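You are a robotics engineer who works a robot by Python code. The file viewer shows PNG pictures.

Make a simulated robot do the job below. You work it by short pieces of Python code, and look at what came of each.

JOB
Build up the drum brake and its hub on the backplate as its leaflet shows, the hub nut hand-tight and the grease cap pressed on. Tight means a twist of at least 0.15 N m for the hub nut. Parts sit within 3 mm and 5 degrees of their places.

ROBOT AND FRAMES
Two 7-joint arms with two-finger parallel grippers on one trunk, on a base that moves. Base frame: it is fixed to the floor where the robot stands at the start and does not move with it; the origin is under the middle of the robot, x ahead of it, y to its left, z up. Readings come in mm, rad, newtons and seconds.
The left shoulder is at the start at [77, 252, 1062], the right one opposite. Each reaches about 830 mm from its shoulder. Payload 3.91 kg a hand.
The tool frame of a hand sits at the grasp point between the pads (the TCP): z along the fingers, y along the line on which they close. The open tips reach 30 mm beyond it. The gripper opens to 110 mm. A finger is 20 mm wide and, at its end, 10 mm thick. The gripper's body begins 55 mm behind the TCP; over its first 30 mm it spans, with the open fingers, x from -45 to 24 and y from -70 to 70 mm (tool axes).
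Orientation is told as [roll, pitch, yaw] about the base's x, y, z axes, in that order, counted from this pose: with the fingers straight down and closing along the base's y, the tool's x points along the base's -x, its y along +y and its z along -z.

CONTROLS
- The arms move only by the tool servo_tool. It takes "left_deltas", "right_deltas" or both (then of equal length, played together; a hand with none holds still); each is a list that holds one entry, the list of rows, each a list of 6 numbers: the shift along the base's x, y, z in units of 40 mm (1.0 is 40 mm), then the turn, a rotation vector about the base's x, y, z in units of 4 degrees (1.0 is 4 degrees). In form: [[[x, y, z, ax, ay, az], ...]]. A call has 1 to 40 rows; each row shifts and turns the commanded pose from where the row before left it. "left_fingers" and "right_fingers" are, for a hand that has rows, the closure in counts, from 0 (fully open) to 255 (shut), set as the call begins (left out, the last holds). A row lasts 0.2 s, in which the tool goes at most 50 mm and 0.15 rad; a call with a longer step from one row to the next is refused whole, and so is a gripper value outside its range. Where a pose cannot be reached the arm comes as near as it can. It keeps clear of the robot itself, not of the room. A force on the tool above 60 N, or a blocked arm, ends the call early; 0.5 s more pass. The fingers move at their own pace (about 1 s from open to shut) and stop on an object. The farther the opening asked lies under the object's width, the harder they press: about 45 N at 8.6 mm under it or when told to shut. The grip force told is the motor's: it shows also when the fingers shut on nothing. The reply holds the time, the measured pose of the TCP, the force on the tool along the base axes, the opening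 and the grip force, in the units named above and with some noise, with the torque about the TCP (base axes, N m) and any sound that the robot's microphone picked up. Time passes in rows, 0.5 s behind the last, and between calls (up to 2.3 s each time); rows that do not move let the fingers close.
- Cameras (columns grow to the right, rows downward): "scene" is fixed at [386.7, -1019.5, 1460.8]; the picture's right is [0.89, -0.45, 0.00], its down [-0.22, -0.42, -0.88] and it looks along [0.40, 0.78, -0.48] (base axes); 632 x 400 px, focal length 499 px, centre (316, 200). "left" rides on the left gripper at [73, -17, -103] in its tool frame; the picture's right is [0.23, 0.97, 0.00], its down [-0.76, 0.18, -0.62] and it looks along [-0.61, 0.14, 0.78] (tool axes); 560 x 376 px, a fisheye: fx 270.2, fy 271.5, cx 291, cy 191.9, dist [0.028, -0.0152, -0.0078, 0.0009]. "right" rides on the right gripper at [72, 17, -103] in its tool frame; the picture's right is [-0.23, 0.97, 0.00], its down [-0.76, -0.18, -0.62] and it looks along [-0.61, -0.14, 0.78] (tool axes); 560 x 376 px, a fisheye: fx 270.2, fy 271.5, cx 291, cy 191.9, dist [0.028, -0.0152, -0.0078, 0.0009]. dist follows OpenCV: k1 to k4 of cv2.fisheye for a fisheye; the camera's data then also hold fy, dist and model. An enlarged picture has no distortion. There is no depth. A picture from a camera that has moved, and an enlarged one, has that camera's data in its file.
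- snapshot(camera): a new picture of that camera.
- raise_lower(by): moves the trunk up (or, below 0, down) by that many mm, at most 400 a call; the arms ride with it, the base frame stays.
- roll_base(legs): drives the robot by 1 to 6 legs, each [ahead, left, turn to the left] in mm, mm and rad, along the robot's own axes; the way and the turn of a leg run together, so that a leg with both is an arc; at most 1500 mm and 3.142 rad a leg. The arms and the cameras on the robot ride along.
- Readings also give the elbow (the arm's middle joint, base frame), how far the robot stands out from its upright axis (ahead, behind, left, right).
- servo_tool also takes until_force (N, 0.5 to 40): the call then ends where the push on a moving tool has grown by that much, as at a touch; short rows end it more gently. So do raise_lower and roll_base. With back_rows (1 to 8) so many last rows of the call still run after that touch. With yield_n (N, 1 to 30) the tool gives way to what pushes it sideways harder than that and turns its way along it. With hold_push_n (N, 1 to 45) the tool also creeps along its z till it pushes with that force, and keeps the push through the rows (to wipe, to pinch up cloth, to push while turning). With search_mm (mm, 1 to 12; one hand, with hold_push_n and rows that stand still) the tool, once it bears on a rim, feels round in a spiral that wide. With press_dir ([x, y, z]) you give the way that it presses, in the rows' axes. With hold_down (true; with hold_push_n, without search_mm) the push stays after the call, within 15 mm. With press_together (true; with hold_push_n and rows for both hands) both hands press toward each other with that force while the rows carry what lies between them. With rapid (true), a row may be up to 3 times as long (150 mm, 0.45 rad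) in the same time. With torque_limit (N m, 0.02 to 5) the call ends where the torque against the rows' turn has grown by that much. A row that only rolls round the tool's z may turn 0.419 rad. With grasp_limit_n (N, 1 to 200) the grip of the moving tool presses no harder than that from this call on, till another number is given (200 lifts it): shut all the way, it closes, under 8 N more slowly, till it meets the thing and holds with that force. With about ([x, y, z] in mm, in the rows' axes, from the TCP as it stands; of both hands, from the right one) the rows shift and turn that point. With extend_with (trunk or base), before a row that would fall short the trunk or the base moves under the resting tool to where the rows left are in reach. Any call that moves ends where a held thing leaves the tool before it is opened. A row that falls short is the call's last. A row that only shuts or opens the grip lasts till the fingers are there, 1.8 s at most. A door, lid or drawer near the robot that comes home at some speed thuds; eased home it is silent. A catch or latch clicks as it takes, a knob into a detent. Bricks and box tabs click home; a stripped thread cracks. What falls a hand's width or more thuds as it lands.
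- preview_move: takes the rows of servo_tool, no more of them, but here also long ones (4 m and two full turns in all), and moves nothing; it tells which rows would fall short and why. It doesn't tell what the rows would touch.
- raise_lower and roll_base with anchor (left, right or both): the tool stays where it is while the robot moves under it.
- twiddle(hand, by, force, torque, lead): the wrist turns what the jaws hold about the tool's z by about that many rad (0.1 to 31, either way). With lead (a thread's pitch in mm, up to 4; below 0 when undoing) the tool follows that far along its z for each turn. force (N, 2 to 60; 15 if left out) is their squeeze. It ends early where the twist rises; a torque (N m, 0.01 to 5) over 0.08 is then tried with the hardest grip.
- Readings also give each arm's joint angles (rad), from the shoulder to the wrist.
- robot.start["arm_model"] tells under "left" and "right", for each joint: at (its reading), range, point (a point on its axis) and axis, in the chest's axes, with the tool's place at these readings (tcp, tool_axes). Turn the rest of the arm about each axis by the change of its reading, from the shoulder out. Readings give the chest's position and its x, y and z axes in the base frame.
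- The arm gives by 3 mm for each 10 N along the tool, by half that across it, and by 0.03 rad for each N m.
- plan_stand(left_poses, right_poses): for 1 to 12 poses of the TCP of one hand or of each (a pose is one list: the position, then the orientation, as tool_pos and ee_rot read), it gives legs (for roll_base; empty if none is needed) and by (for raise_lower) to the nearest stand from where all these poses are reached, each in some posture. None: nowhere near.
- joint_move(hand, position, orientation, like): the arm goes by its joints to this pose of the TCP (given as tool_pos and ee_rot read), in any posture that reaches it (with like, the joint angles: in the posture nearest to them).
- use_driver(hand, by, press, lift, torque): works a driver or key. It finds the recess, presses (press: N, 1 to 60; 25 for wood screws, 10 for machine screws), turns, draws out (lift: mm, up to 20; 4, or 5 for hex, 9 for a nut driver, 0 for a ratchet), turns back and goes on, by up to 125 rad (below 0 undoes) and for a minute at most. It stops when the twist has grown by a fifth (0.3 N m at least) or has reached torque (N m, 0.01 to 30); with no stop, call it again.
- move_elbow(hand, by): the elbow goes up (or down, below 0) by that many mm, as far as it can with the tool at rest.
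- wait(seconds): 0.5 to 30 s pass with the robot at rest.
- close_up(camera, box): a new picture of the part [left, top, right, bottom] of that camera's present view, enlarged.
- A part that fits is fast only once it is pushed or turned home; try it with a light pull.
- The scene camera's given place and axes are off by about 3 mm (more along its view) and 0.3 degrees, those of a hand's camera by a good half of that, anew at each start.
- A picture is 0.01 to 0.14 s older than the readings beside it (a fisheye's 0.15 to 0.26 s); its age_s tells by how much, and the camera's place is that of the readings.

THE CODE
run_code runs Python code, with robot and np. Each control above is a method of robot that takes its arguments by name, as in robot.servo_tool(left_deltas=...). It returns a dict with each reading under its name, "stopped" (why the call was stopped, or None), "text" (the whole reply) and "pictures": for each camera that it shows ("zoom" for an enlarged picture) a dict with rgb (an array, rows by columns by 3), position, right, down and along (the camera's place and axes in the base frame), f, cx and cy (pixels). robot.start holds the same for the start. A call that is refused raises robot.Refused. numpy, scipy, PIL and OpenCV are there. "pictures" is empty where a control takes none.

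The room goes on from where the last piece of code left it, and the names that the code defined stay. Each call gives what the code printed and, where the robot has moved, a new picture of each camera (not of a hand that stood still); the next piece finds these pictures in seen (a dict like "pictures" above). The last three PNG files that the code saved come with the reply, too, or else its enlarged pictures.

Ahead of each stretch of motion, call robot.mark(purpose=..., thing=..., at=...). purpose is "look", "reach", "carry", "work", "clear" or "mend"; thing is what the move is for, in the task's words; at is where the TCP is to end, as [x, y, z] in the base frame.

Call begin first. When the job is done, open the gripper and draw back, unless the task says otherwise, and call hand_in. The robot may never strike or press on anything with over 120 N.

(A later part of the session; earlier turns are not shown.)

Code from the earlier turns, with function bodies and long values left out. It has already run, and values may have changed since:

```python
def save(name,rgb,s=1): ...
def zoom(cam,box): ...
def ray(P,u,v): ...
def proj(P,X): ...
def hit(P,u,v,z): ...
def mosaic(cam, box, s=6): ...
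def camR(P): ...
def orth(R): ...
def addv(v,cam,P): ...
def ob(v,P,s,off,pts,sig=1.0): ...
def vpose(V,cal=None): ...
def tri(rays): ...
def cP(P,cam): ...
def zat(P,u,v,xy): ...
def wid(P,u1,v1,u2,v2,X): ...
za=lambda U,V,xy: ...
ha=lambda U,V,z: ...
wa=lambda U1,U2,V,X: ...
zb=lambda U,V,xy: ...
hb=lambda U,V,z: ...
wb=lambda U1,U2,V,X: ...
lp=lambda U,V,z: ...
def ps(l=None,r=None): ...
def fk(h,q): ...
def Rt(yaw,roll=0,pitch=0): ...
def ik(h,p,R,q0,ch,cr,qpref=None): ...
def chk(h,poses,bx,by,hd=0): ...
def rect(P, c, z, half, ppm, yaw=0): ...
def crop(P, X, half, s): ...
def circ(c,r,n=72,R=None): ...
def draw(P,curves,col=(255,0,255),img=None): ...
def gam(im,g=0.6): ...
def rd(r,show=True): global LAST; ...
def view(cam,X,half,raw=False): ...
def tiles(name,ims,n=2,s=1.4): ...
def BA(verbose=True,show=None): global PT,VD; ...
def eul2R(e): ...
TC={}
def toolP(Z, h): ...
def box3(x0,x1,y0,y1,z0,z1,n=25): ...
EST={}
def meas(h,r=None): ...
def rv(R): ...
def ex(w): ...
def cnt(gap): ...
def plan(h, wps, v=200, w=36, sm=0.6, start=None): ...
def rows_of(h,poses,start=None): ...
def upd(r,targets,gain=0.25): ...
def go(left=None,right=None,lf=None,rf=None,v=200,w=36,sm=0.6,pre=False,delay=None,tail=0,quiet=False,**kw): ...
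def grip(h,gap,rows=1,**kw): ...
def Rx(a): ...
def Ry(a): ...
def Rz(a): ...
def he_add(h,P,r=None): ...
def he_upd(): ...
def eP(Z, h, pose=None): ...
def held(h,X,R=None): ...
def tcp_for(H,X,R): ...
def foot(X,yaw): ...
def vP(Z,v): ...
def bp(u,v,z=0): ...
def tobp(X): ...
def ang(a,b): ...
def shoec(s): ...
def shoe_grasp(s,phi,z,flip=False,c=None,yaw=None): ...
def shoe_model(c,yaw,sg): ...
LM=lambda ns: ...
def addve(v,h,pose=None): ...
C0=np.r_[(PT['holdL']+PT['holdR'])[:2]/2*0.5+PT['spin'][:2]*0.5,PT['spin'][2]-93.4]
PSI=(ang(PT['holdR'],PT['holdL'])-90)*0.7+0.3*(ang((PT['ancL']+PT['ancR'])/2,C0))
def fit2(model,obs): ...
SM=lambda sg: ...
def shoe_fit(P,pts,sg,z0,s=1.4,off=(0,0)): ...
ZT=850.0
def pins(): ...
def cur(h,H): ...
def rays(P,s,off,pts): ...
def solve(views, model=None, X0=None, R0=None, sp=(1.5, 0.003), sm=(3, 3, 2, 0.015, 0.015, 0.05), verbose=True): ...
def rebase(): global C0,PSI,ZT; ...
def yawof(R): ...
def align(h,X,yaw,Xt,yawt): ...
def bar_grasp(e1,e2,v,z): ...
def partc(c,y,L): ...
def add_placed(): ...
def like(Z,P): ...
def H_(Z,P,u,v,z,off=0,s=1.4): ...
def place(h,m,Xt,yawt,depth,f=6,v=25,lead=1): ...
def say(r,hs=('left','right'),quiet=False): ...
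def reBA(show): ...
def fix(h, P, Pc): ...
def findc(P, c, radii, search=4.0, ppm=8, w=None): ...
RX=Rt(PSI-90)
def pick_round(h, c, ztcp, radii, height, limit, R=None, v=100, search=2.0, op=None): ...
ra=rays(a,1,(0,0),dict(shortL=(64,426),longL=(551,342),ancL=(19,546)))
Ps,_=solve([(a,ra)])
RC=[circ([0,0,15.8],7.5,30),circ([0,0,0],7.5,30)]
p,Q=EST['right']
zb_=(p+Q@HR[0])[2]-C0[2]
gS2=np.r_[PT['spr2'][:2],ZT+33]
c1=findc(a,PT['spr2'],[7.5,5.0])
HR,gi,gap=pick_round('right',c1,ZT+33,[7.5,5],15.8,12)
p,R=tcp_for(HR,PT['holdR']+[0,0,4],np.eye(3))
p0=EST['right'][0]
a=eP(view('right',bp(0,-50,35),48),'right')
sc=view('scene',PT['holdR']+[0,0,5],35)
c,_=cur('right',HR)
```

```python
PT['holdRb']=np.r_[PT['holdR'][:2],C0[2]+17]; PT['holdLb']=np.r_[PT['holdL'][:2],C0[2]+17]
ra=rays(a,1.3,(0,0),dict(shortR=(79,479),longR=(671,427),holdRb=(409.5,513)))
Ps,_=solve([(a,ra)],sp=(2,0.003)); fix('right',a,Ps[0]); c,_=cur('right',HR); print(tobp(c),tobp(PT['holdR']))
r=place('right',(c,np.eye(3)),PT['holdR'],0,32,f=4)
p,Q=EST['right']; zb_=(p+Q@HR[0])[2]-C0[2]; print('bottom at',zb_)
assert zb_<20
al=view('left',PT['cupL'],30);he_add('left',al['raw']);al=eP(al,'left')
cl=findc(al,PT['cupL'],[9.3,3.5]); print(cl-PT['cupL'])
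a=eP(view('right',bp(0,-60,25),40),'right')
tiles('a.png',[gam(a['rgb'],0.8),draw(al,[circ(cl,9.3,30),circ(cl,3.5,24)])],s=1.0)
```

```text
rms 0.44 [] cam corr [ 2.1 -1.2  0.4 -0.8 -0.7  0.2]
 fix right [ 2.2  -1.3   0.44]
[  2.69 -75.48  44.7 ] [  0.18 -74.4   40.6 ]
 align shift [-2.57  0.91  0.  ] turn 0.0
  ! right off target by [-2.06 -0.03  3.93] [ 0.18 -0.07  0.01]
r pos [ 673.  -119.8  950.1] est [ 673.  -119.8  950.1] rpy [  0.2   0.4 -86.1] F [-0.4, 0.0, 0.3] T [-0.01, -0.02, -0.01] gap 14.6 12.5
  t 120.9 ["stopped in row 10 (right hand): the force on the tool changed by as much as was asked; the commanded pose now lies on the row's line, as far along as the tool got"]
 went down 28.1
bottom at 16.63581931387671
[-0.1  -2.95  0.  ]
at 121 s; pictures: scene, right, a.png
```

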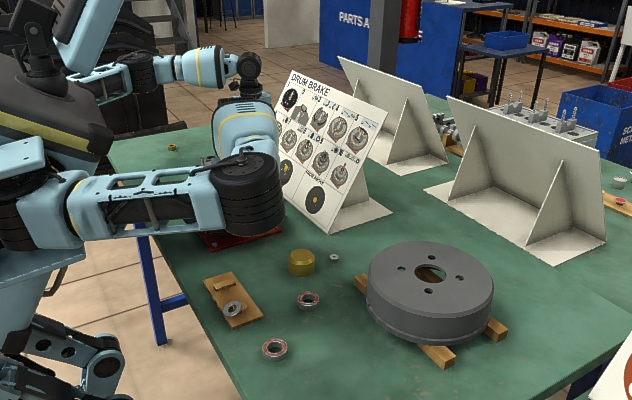

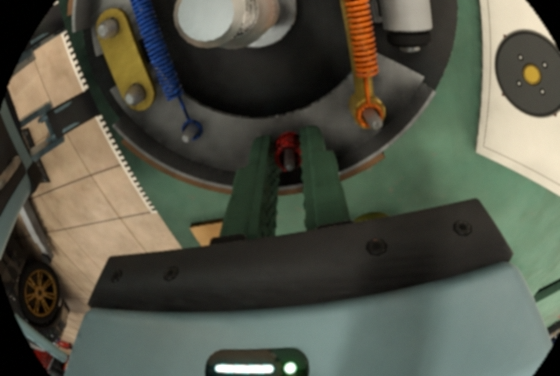

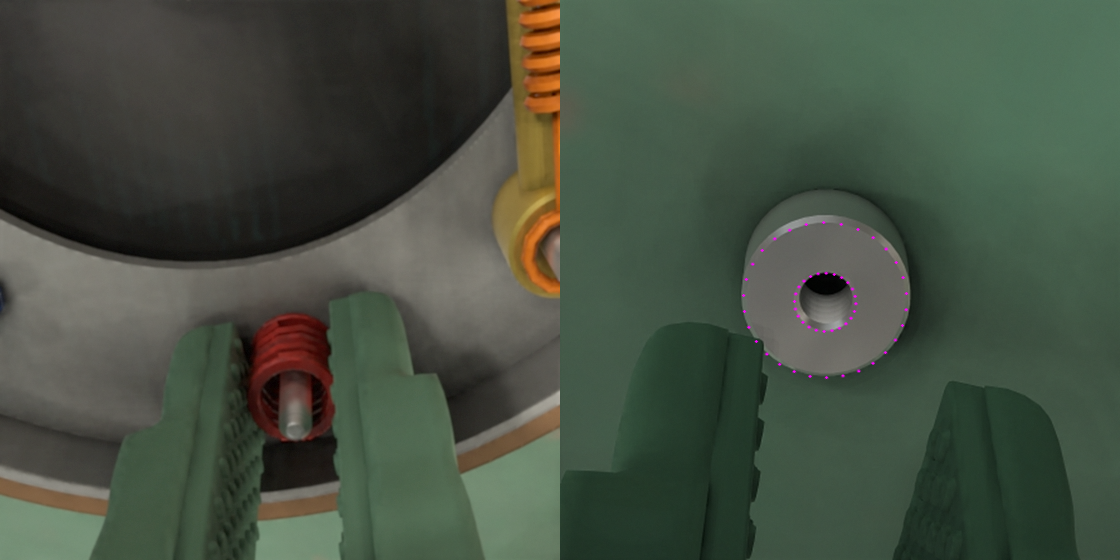

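```python
robot.mark(purpose='clear',thing='second red hold-down spring',at=list(EST['right'][0]+[0,0,50]))
grip('right',33)
p,Q=EST['right']; gCR=np.r_[PT['cupR'][:2],ZT+31.7]
robot.mark(purpose='reach',thing='hold-down cups',at=[cl[0],cl[1],ZT+31.7])
go(right=[(p+[0,0,50],None,130),(gCR+[-15,15,100],RX),(gCR+[0,0,42],RX,150)],left=[([cl[0],cl[1]+0.5,ZT+31.2],RX,45)],lf=36)
r=grip('left',0,grasp_limit_n=30); assert 16<r['left_finger_gap']<21
p,Q=EST['left']; g=eP(view('left',cl,24),'left'); c2=findc(g,[p[0],p[1],PT['cupL'][2]],[8.9,3.4],2.5)
HC=held('left',c2-[0,0,8.4]); print(HC[0])
a=view('right',PT['cupR'],30);he_add('right',a['raw']);a=eP(a,'right')
cr=findc(a,PT['cupR'],[8.9,3.4]); print(cr-PT['cupR'])
tiles('a.png',[draw(g,[circ(c2,8.9,30),circ(c2,3.4,24),circ(c2-[0,0,8.4],9.5,40)]),draw(a,[circ(cr,8.9,30),circ(cr,3.4,24)])],s=1.0)
```

```text
r pos [ 673.  -119.7  950. ] est [ 673.  -119.8  950.1] rpy [  0.2   0.4 -86.1] F [0.2, -0.3, 0.3] T [-0.01, 0.01, 0.0] gap 33.4 0.2
l pos [869.6 347.1 881.2] est [869.9 346.1 881.1] rpy [  0.1   0.  -85.9] F [1.1, -1.5, 1.2] T [-0.08, 0.0, 0.0] gap 35.5 0.1
r pos [ 815.9 -271.3  924.9] est [ 815.1 -272.6  923.9] rpy [ -0.1   0.1 -86.1] F [0.6, 0.0, 0.2] T [0.01, 0.04, -0.01] gap 33.4 0.1
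l pos [869.3 347.3 881.2] est [869.8 346.4 881.1] rpy [ -0.1   0.1 -86.5] F [0.3, 0.3, 2.0] T [-0.03, 0.07, 0.01] gap 17.9 26.6
[-1.37  0.06 31.52]
[-1.7  0.   0. ]
at 126 s; pictures: scene, right, left, a.png
```

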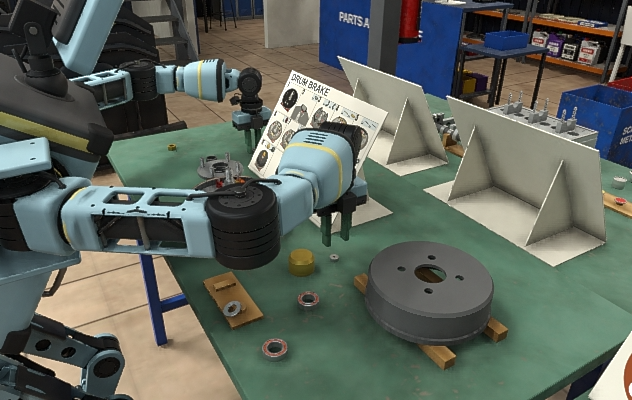

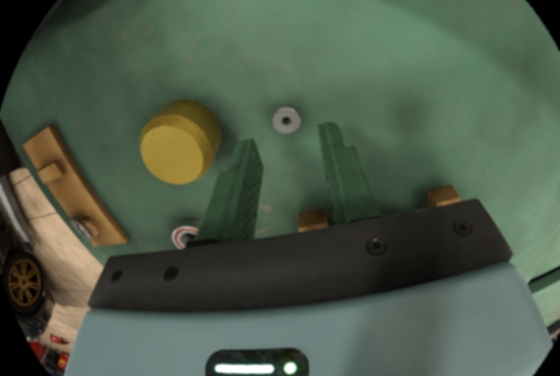

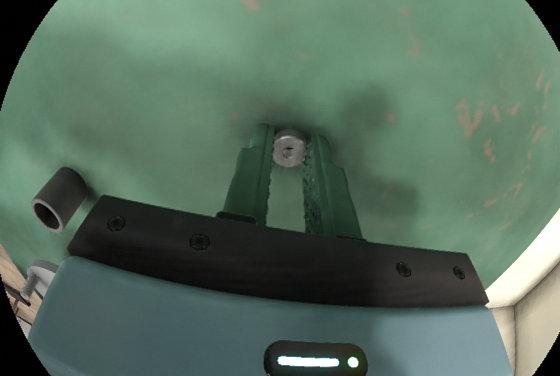

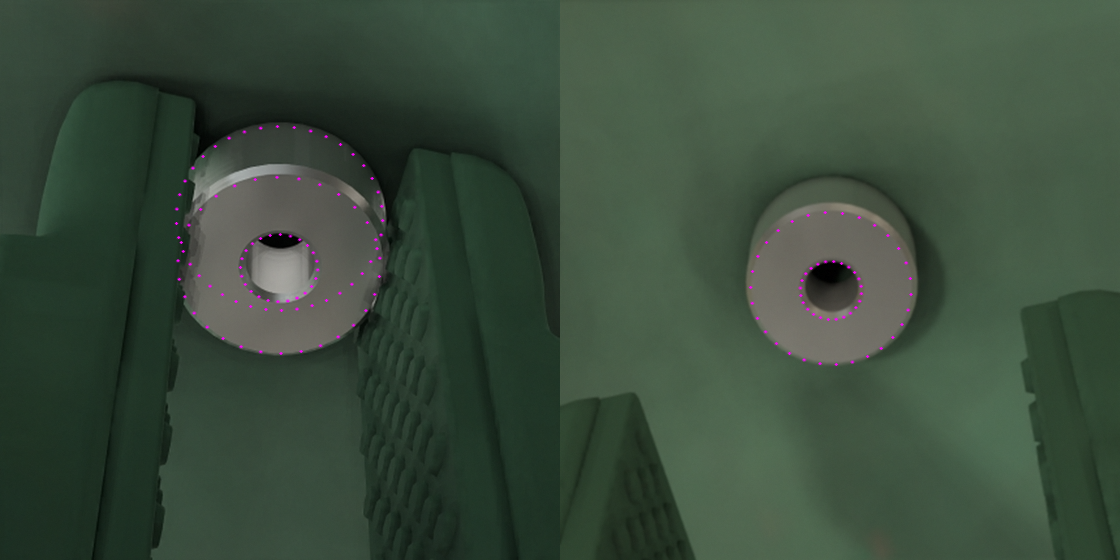

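```python
p,R=tcp_for(HC,PT['holdL']+[0,0,3.5],np.eye(3)); p0=EST['left'][0]; R=RX
p=PT['holdL']+[0,0,3.5]-R@HC[0]
robot.mark(purpose='carry',thing='hold-down cup',at=list(p-[0,0,11]))
go(left=[(p0+[-5,0,60],None,160),([790,260,995],R),(p+[5,10,22],R),(p,R,80)])
a=eP(view('left',PT['holdL']+[0,0,3],45),'left'); sc=view('scene',PT['holdL']+[0,0,3],32)
c,_=cur('left',HC); CC=[circ([0,0,8.4],8.9,30),circ([0,0,0],9.5,30)]
tiles('a.png',[draw(x,partc(c,0,CC),(0,255,255),draw(x,LM(PT.keys()),img=gam(x['rgb'],0.8))) for x in (a,sc)],s=1.4)
```

```text
l pos [665.   30.1 975.8] est [665.   30.1 975.9] rpy [  0.1   0.1 -86.5] F [0.2, 1.2, 0.9] T [0.0, -0.02, 0.0] gap 17.9 26.3
at 129 s; pictures: scene, left, a.png
```

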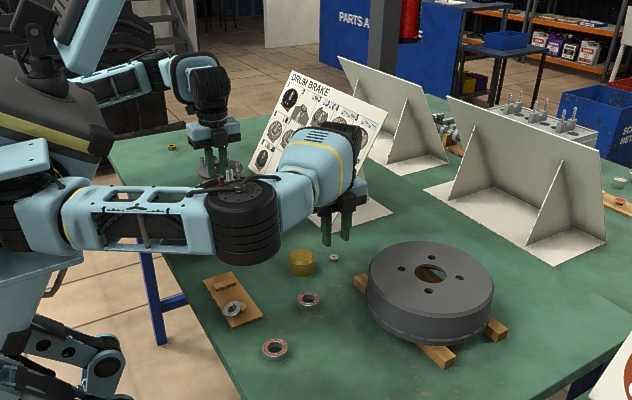

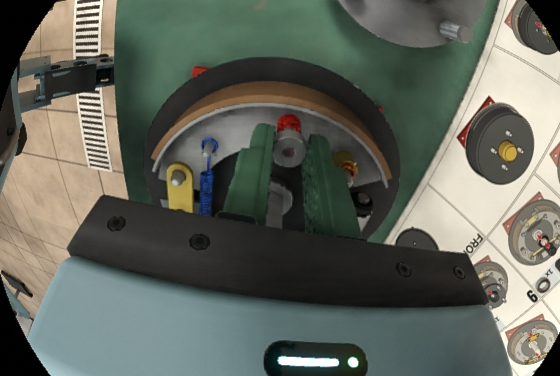

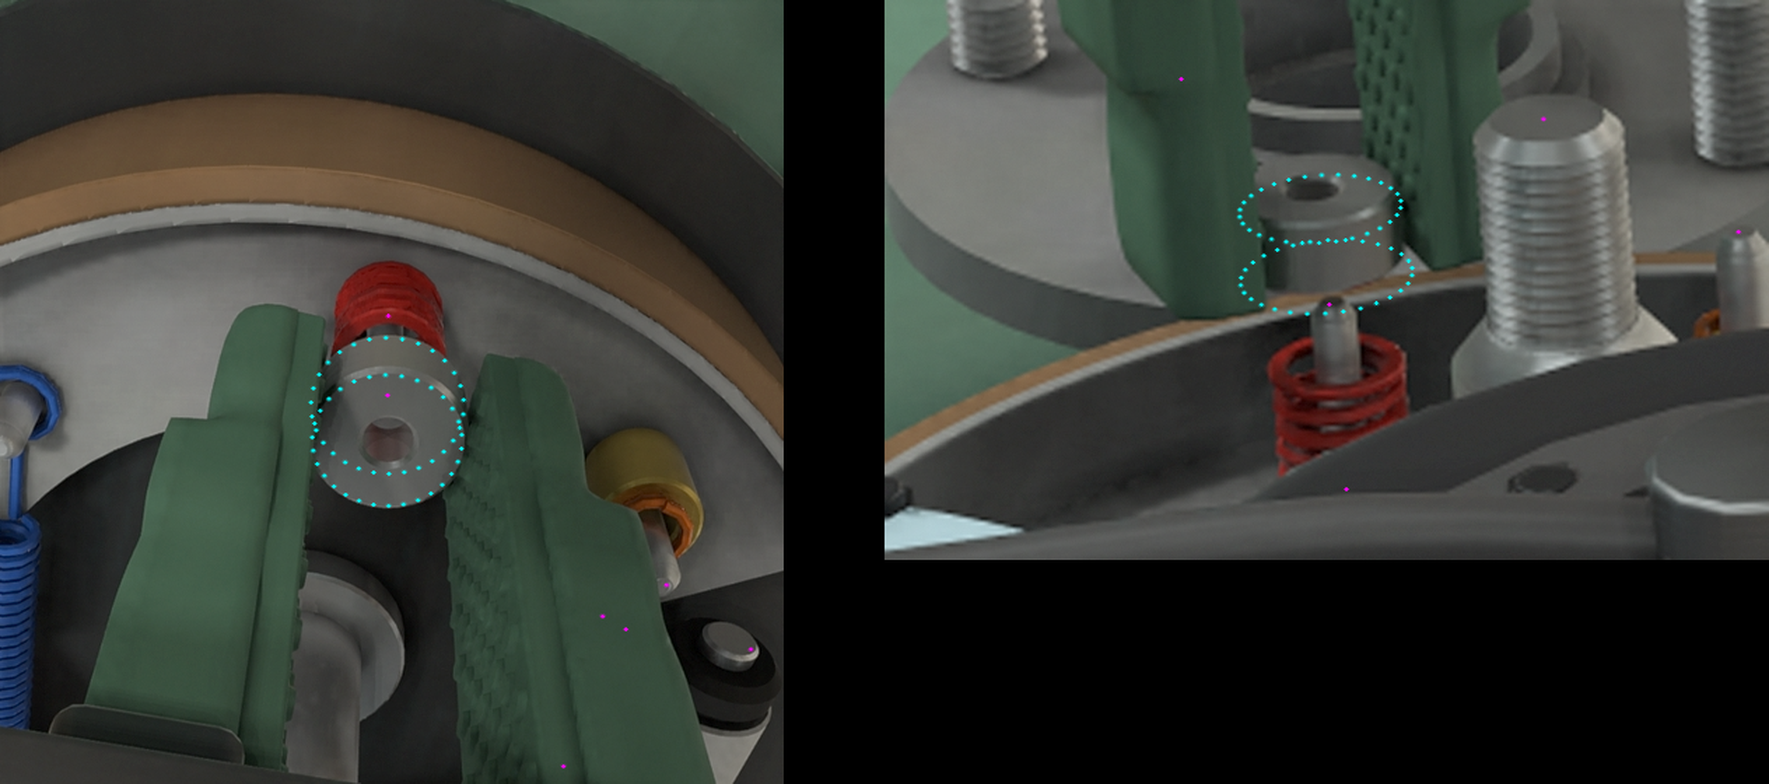

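```python
a2=eP(view('left',bp(-55,35,30),30),'left'); a3=eP(view('left',[720,160,920],50),'left')
tiles('a.png',[draw(x,LM(PT.keys()),img=gam(x['rgb'],0.8)) for x in (a2,a3)],s=1.0)
```

```text
at 129 s; pictures: a.png
```

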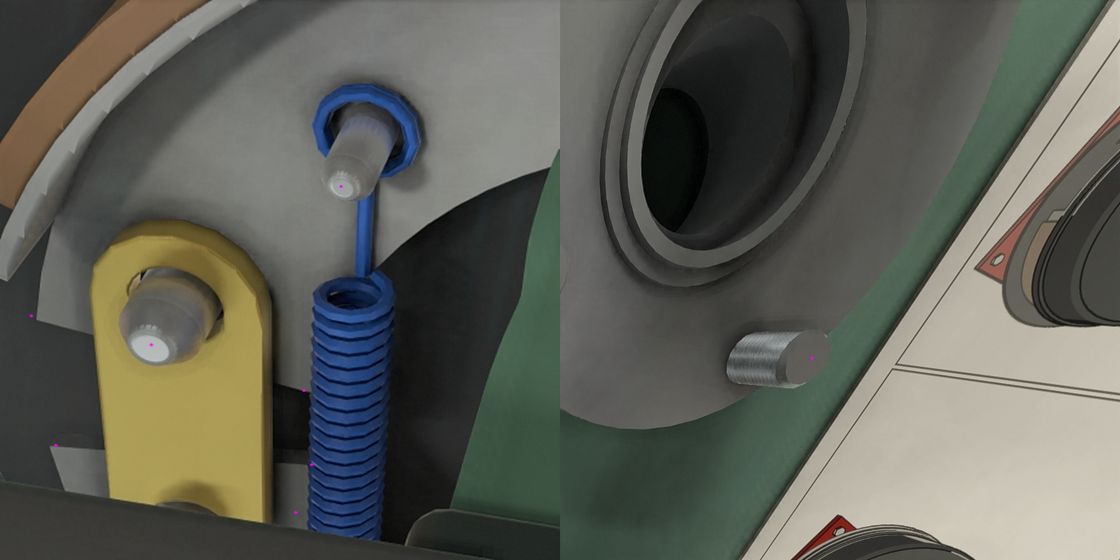

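```python
CM=dict(top=[0,0,8.4])
ra=rays(a,1.4,(0,0),dict(top=(389,441),longL=(665,586)))+rays(a2,1,(0,0),dict(shortL=(341,186),ancL=(149,347)))+rays(a3,1,(560,0),dict(st3=(806,358)))
rs=rays(sc,1.4,(885,0),dict(top=(1313,189),holdL=(1331,303),spin=(1548,120),longL=(1738,234)))
Ps,m=solve([(a,ra),(sc,rs)],CM,c,np.eye(3),sm=(2,2,2,1e-4,1e-4,1e-4)); print(m[0]-PT['holdL'])
```

```text
rms 0.72 [] cam corr [-0.   0.   0.5  2.1 -1.8 -0.8 -0.4  0.1  0.1 -0.3 -0.9  0.1]
 part at [665.04  30.18 946.29] bp [ 0.03 75.89 45.64] rpy [-0. -0.  0.] sd [0.3 0.4 0.3 0.1 0.1 0.1]
[-0.16  1.5   5.39]
at 129 s; pictures: none, as the robot has not moved
```

```python
robot.mark(purpose='work',thing='hold-down cup',at=list(EST['left'][0]+[0,-1.5,-13]))
r=place('left',m,PT['holdL'],0,19,f=14,v=15,lead=1.5)
sc=view('scene',PT['holdL']+[0,0,-3],32); a=eP(view('left',PT['holdL'],25),'left')
tiles('a.png',[gam(a['rgb']),gam(sc['rgb'],0.8)],s=1.1)
```

```text
align shift [ 0.16 -1.5   0.  ] turn 0.0
  ! left off target by [0.1  0.44 7.11] [ 0.09 -0.04 -0.31]
l pos [665.3  29.  964. ] est [665.3  29.  964. ] rpy [  0.1   0.1 -86.6] F [-0.6, -0.6, 1.0] T [0.0, -0.07, -0.01] gap 17.9 25.9
  t 131.4 ['heard: snap', "stopped in row 9 (left hand): the force on the tool changed by as much as was asked; the commanded pose now lies on the row's line, as far along as the tool got"]
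 went down 11.9
at 131 s; pictures: scene, left, a.png
```

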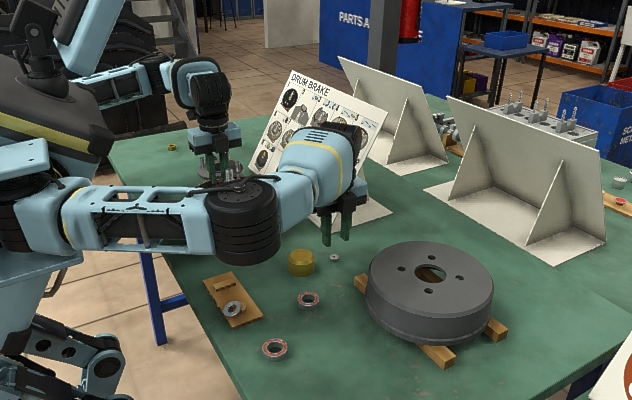

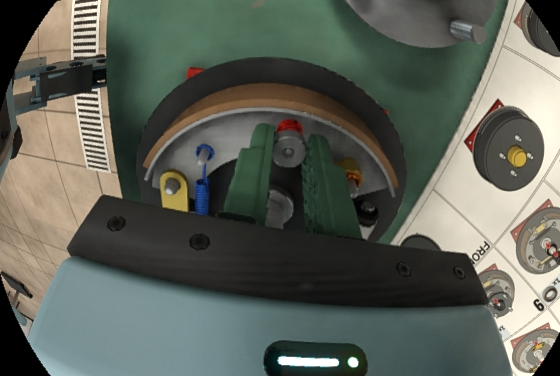

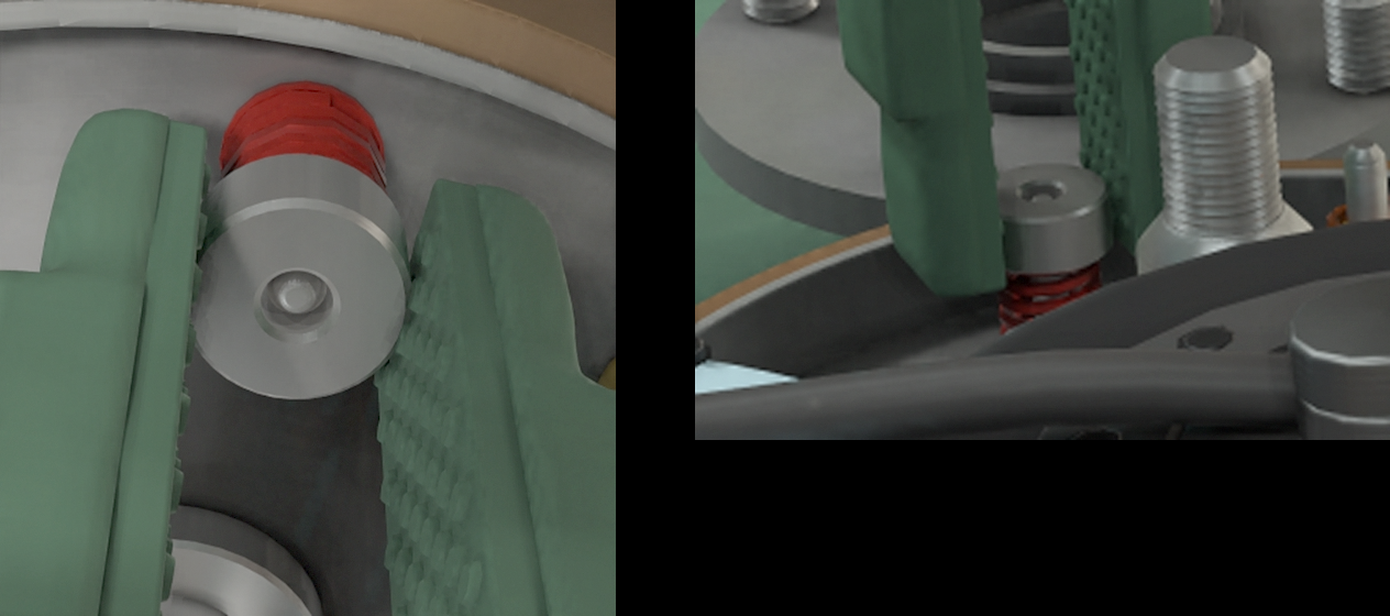

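```python
robot.mark(purpose='clear',thing='hold-down cup',at=list(EST['left'][0]+[0,0,40]))
grip('left',30)
RY=Rt(PSI); p,Q=EST['left']; gSP=np.r_[PT['spacer'][:2],ZT+51]
robot.mark(purpose='reach',thing='second hold-down cup',at=[cr[0],cr[1],ZT+31.5])
go(left=[(p+[0,0,36],None,120),(gSP+[-8,-30,90],RY),(gSP+[0,0,45],RY,150)],right=[([cr[0],cr[1],ZT+31.3],RX,60)])
r=grip('right',0,grasp_limit_n=30); assert 16<r['right_finger_gap']<21
p,Q=EST['right']; g=eP(view('right',cr,24),'right'); c2=findc(g,[p[0],p[1],PT['cupR'][2]],[8.9,3.4],2.5)
HC=held('right',c2-[0,0,8.4]); print(HC[0])
R=RX; p=PT['holdR']+[0,0,4]-R@HC[0]; p0=EST['right'][0]
robot.mark(purpose='carry',thing='second hold-down cup',at=list(p-[0,0,11]))
go(right=[(p0+[0,0,80],None,170),(p+[15,-15,22],R),(p,R,80)])
a=eP(view('right',bp(0,-58,38),45),'right'); a2=eP(view('right',bp(-25,-10,60),45),'right')
c,_=cur('right',HC)
tiles('a.png',[draw(x,partc(c,0,CC),(0,255,255),draw(x,LM(PT.keys()),img=gam(x['rgb'],0.8))) for x in (a,a2)],s=1.4)
```

```text
l pos [663.7  29.3 963.7] est [664.9  29.1 963.9] rpy [  0.3   0.  -86.6] F [-0.5, -0.3, -0.5] T [-0.03, 0.0, -0.03] gap 29.8 0.1
l pos [715.1 275.2 946.9] est [715.5 275.6 946.1] rpy [0.  0.2 4. ] F [0.1, -0.7, 0.0] T [0.01, 0.01, 0.0] gap 29.8 0.0
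r pos [ 813.8 -274.8  881.4] est [ 813.3 -273.5  881.2] rpy [ -0.1   0.  -86.2] F [1.0, -0.6, 0.2] T [-0.02, 0.0, -0.02] gap 33.4 0.1
r pos [ 813.9 -274.8  881.3] est [ 813.5 -273.8  881.2] rpy [ -0.1   0.  -86.2] F [-0.3, 0.4, -0.6] T [-0.02, 0.01, -0.02] gap 18.0 26.2
[ 1.14  0.2  30.79]
r pos [ 676.4 -120.1  978. ] est [ 675.4 -120.7  976.5] rpy [ -0.1   0.  -86.2] F [0.0, 0.2, -0.1] T [0.02, -0.01, 0.0] gap 18.0 25.9
at 140 s; pictures: scene, right, left, a.png
```

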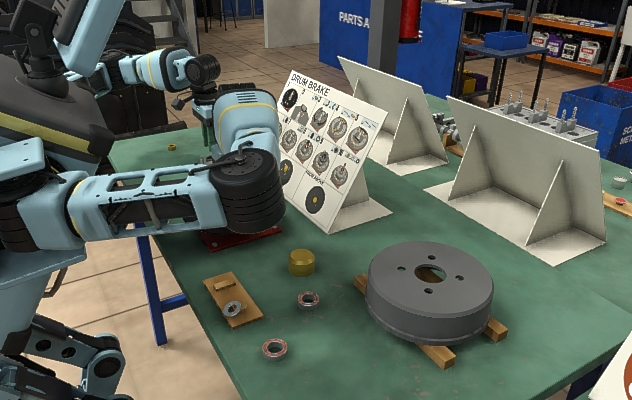

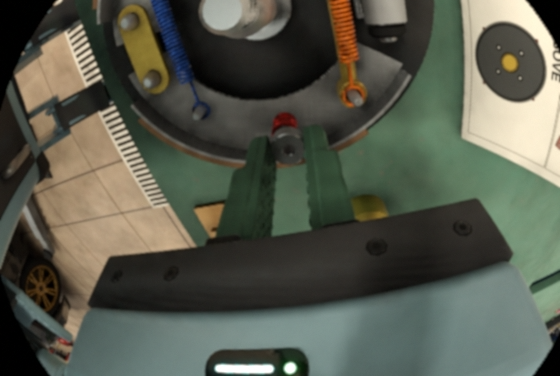

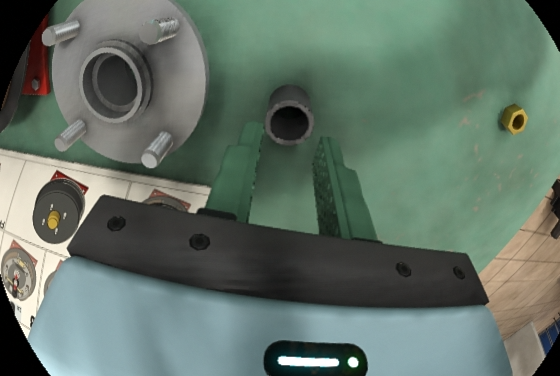

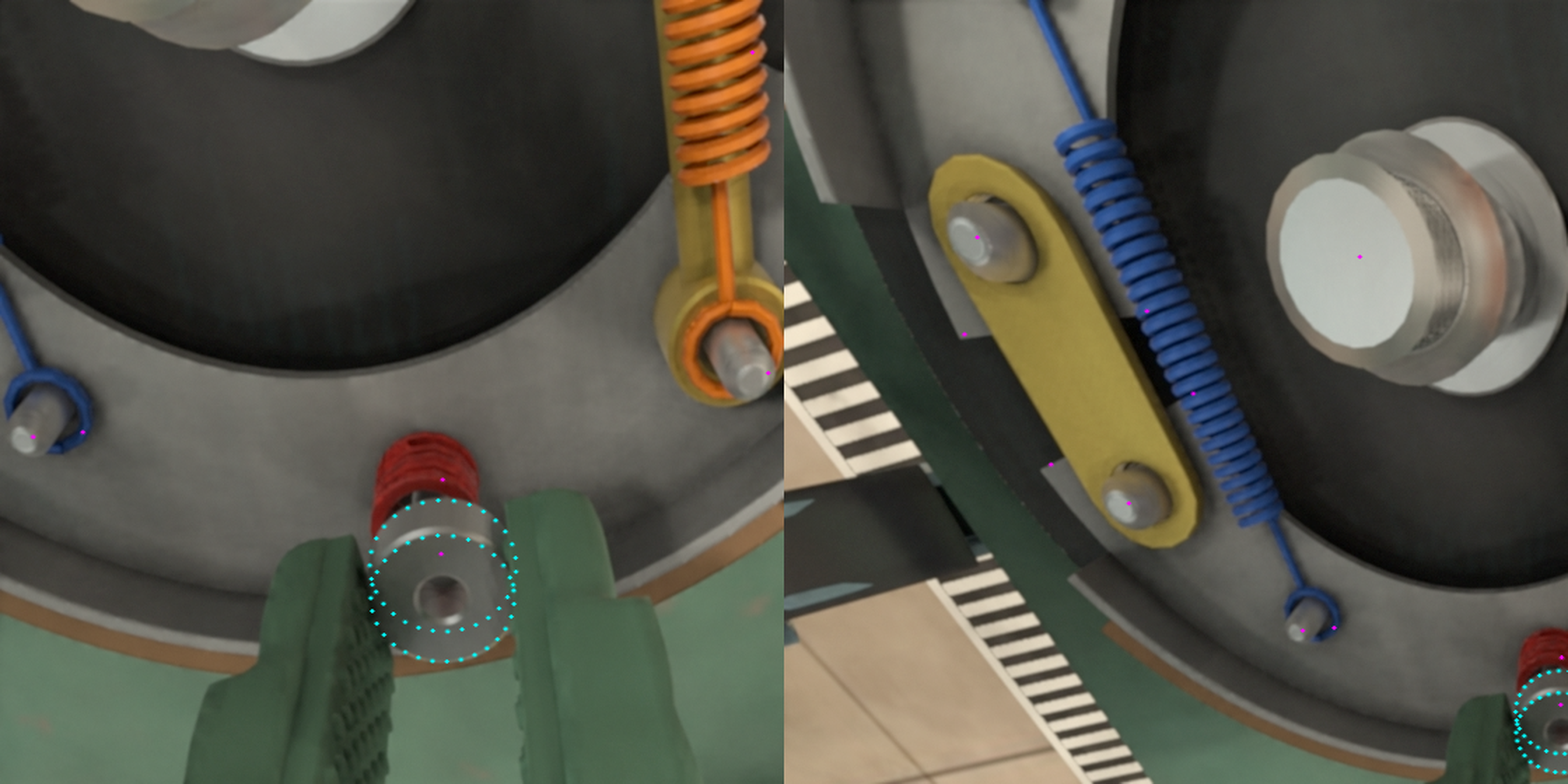

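```python
ra=rays(a,1.4,(0,0),dict(top=(441,599),longR=(755,381),shortR=(22,441)))+rays(a2,1.4,(784,0),dict(ancL=(968,245),ancR=(1120,508),spin=(1347,262)))
Ps,_=solve([(a,[x for x in ra if x[0]!='top'])],sp=(2,0.003)); fix('right',a,Ps[0]); c,_=cur('right',HC); print(c-PT['holdR'],hit(Ps[0],441/1.4,599/1.4,c[2]+8.4)-PT['holdR'])
robot.mark(purpose='work',thing='second hold-down cup',at=list(EST['right'][0]+[0,0,-12]))
r=place('right',(c,np.eye(3)),PT['holdR'],0,19,f=14,v=15,lead=1.5)
a=eP(view('right',PT['holdR'],25),'right')
tiles('a.png',[gam(a['rgb'])],n=1,s=1.0)
```

```text
rms 0.65 [] cam corr [ 1.2  0.2 -0.3  1.4 -2.   0.4]
 fix right [ 1.47  0.34 -0.46]
[1.86 0.58 4.03] [ 1.71  0.87 12.43]
 align shift [-1.86 -0.58  0.  ] turn 0.0
  ! right off target by [-0.18 -0.13  7.93] [-0.08  0.14 -0.04]
r pos [ 674.8 -121.1  965. ] est [ 674.8 -121.1  965. ] rpy [ -0.1   0.  -86.2] F [0.4, -1.6, 1.2] T [0.0, -0.06, -0.01] gap 18.0 26.4
  t 142.5 ['heard: snap', "stopped in row 9 (right hand): the force on the tool changed by as much as was asked; the commanded pose now lies on the row's line, as far along as the tool got"]
 went down 11.1
at 142 s; pictures: scene, right, a.png
```

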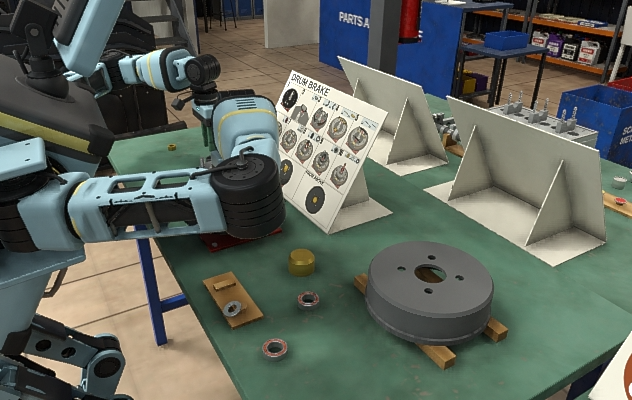

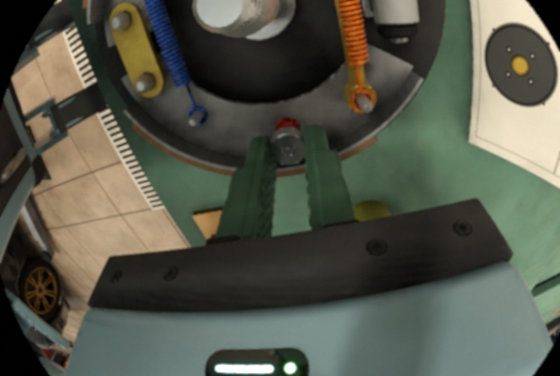

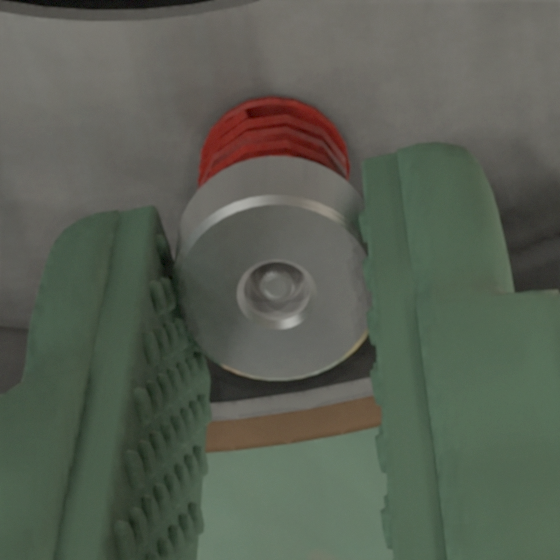

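```python
for n in ['spr1','spr2','cupL','cupR','holdRb','holdLb']: PT.pop(n,None)
robot.mark(purpose='clear',thing='second hold-down cup',at=list(EST['right'][0]+[0,0,40]))
grip('right',30)
p,Q=EST['right']; gB=np.r_[PT['brN'][:2],ZT+35.5]
robot.mark(purpose='reach',thing='inner bearing',at=list(gB))
go(right=[(p+[0,0,36],None,120),(gB+[-5,30,90],RY),(gB+[0,0,42],RY,150)])
a=view('right',PT['brN'],36);he_add('right',a['raw']);a=eP(a,'right')
cb=findc(a,PT['brN'],[20.2,17.5,15.3,12.3]); print(cb-PT['brN'])
al=view('left',PT['spacer'],32);he_add('left',al['raw']);al=eP(al,'left')
cs=findc(al,PT['spacer'],[15.5,12.3]); print(cs-PT['spacer'])
tiles('a.png',[draw(a,[circ(cb,x,40) for x in (20.2,12.3)]),draw(al,[circ(cs,x,40) for x in (15.5,12.3)],img=gam(al['rgb']))],s=1.1)
```

```text
r pos [ 674.1 -120.9  965.1] est [ 674.6 -121.   965. ] rpy [ -0.1   0.  -86.2] F [-1.2, -0.8, -1.0] T [0.03, -0.01, 0.03] gap 30.7 0.0
r pos [ 705.4 -374.3  928.2] est [ 705.  -374.2  927.6] rpy [0.2 0.2 3.8] F [0.2, -0.2, -0.1] T [-0.02, 0.0, 0.01] gap 30.7 0.1
[-0.2  -0.45  0.  ]
[ 0.65 -0.3   0.  ]
at 147 s; pictures: scene, right, a.png
```

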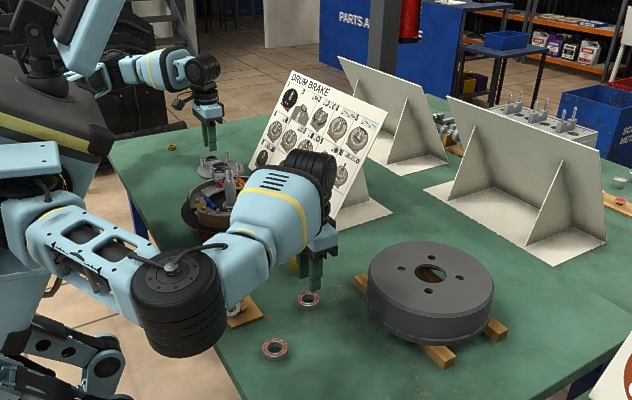

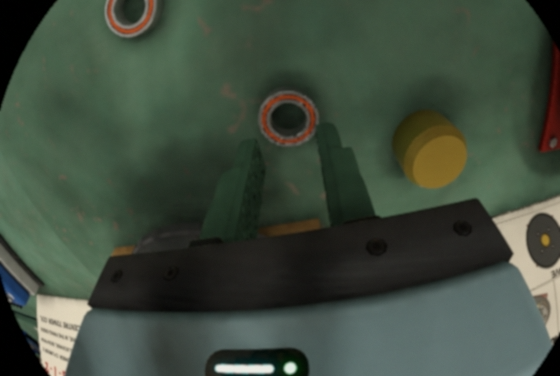

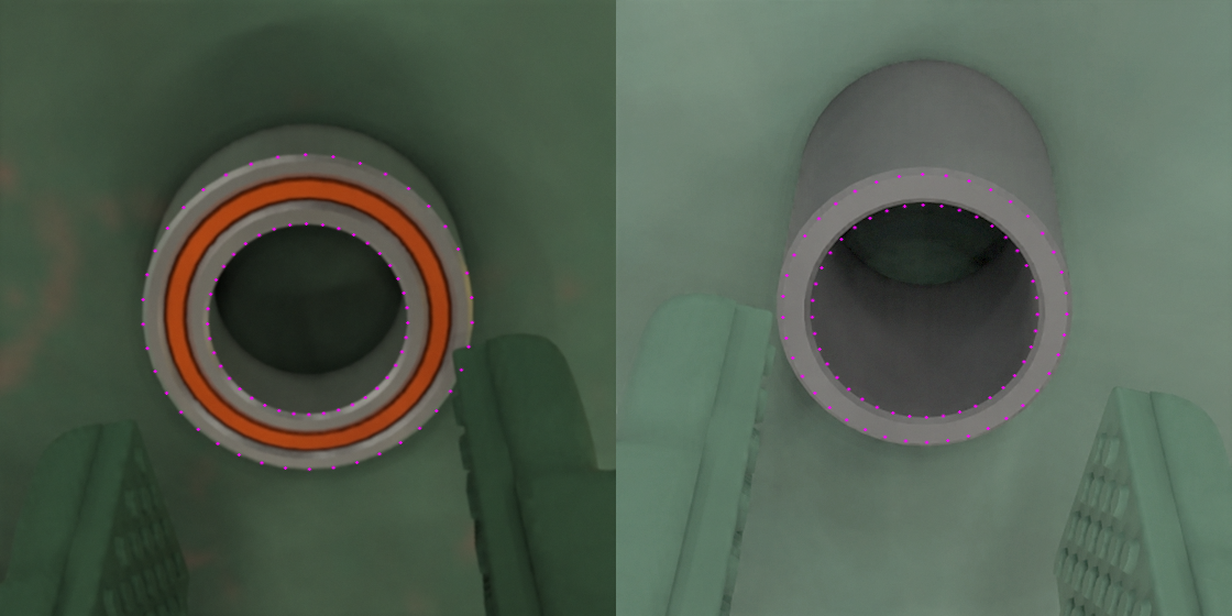

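```python
sc=view('scene',bp(0,0,25),68); save('b.png',gam(sc['rgb'],0.8),1.5)
HB,gi,gap=pick_round('right',cb,ZT+35.5,[20.2,17.5,15.3,12.3],13,20,R=RY,v=55,op=60)
assert 37<gap<43
p=PT['spin']+[0,0,4]-RY@HB[0]; p0=EST['right'][0]
robot.mark(purpose='carry',thing='inner bearing',at=list(p-[0,0,91]))
go(right=[(p0+[0,5,85],None,180),([685,-200,1045],RY),(p+[0,-5,20],RY),(p,RY,80)])
a=eP(view('right',PT['spin']+[0,0,8],34),'right'); a2=eP(view('right',bp(-25,0,35),85),'right')
c,_=cur('right',HB); BC=[circ([0,0,13],20.2,50),circ([0,0,13],12.3,40)]
tiles('a.png',[draw(x,partc(c,0,BC),(0,255,255),draw(x,LM(PT.keys())+[circ(PT['spin'],6.3,24)],img=gam(x['rgb'],0.8))) for x in (a,a2)],s=1.4)
```

```text
r pos [ 703.7 -373.2  884. ] est [ 704.5 -374.2  885. ] rpy [0.2 0.2 3.8] F [-0.6, -0.4, 0.4] T [0.0, -0.02, 0.01] gap 59.6 0.0
r pos [ 704.7 -373.   884.6] est [ 704.5 -373.9  884.9] rpy [ 0.  -0.2  3.8] F [0.2, -0.4, 0.9] T [0.01, 0.02, -0.01] gap 40.1 16.0
 in hand [ 0.34  0.2  35.14]
r pos [ 669.7  -45.6 1034. ] est [ 670.1  -45.7 1033.4] rpy [ 0.  -0.2  3.8] F [-1.0, -0.6, -0.4] T [0.0, 0.02, 0.0] gap 40.2 17.0
at 154 s; pictures: scene, right, b.png, a.png
```

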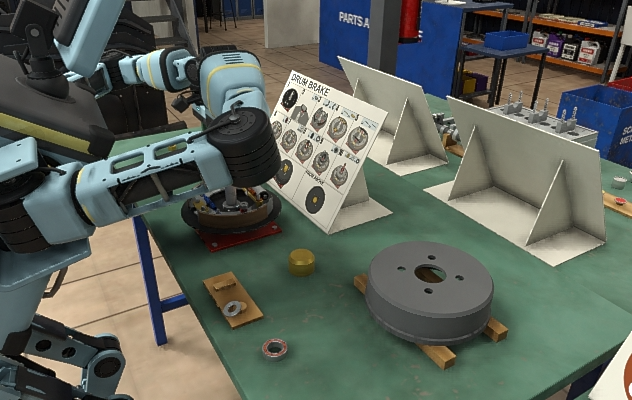

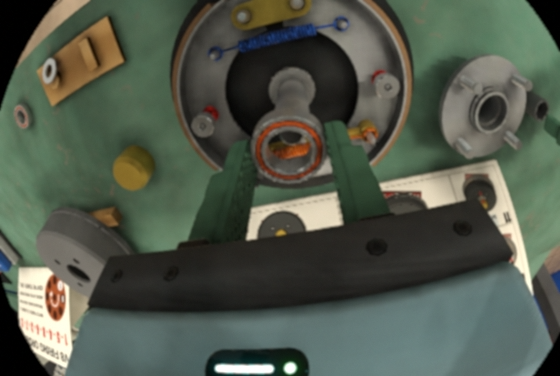

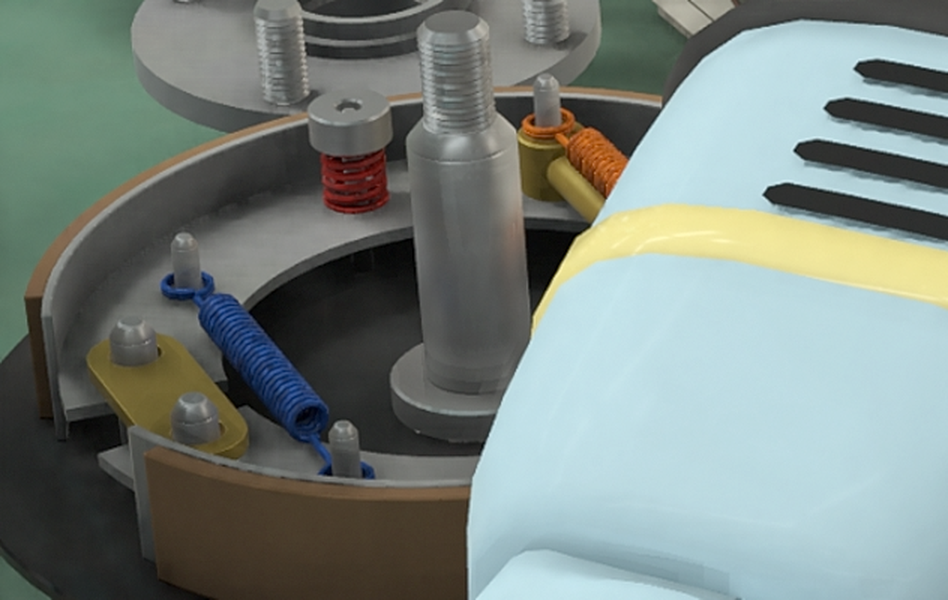

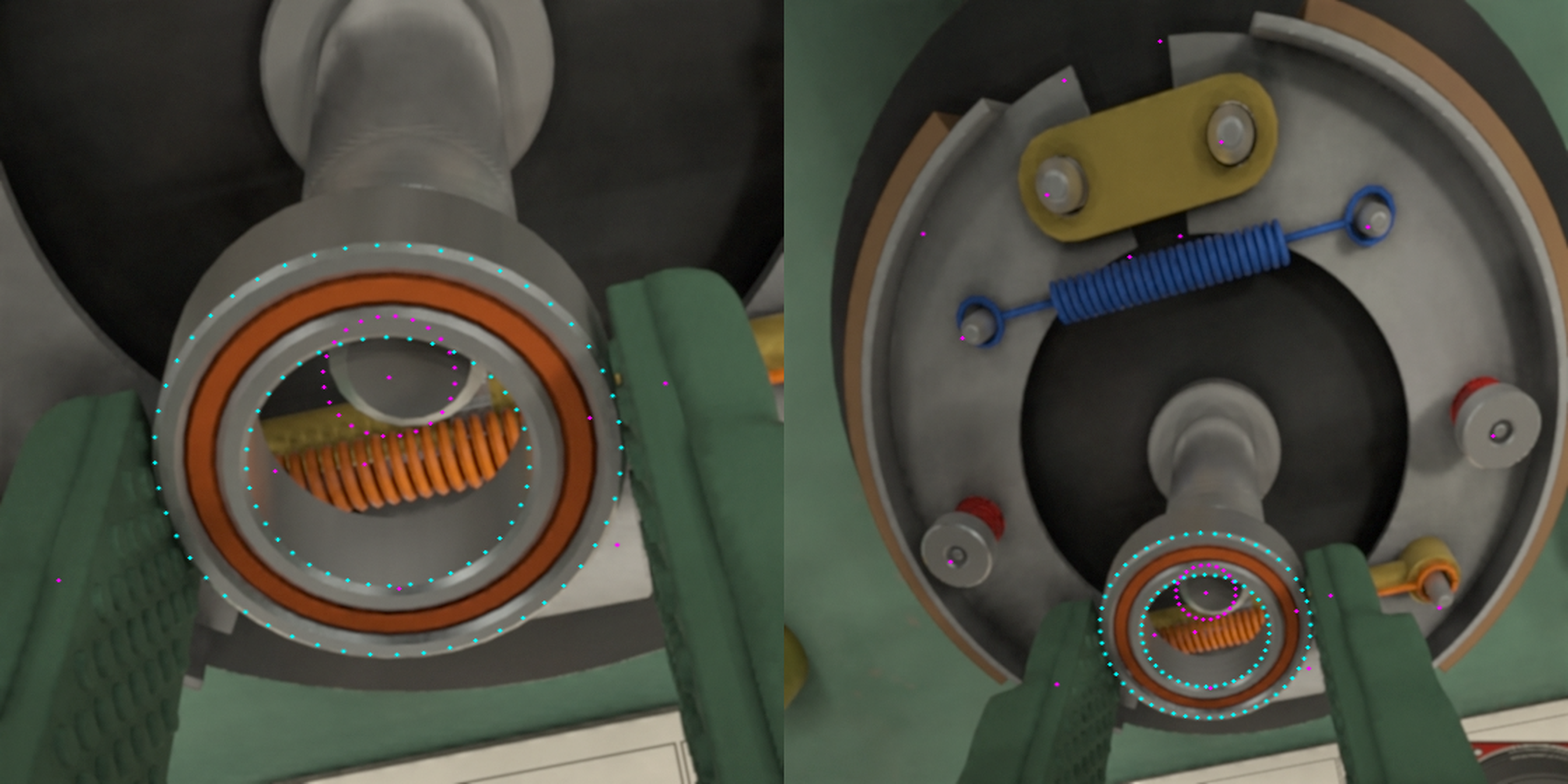

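```python
ra=rays(a,1.4,(0,0),dict(spin=(409,362)))+rays(a2,1.4,(784,0),dict(ancR=(1057,183),ancL=(1231,133),shortR=(972,328),shortL=(1378,219),holdR=(957,555),holdL=(1501,430),longL=(1446,601)))
Ps,_=solve([(a,ra)],sp=(2,0.003)); fix('right',a,Ps[0]); c,_=cur('right',HB); print(c-PT['spin'],tobp(c))
AX=(PT['spin']+C0)/2
r=place('right',(c,np.eye(3)),AX,0,tobp(c)[2]-6+3,f=10,lead=2)
print(tobp(cur('right',HB)[0]))
sc=view('scene',bp(0,0,25),45); a=eP(view('right',bp(0,0,15),42),'right')
tiles('a.png',[gam(a['rgb']),gam(sc['rgb'],0.8)],s=1.1)
```

```text
rms 0.56 [] cam corr [ 0.9 -2.1  0.7 -1.3 -1.6  2.5]
 fix right [ 1.05 -2.07  0.81]
[ 1.   -2.09  5.02] [ 0.72 -2.14 98.42]
 align shift [-0.93  2.09  0.  ] turn 0.0
  ! right off target by [0.36 1.38 3.51] [-0.12 -0.45 -0.04]
r pos [670.6 -44.3 942.3] est [670.6 -44.3 942.3] rpy [-0.2 -0.6  3.9] F [2.1, -0.9, 0.7] T [-0.01, -0.03, 0.02] gap 40.2 16.9
  t 159.0 ["stopped in row 22 (right hand): the force on the tool changed by as much as was asked; the commanded pose now lies on the row's line, as far along as the tool got"]
 went down 91.9
[0.65 1.27 6.51]
at 159 s; pictures: scene, right, a.png
```

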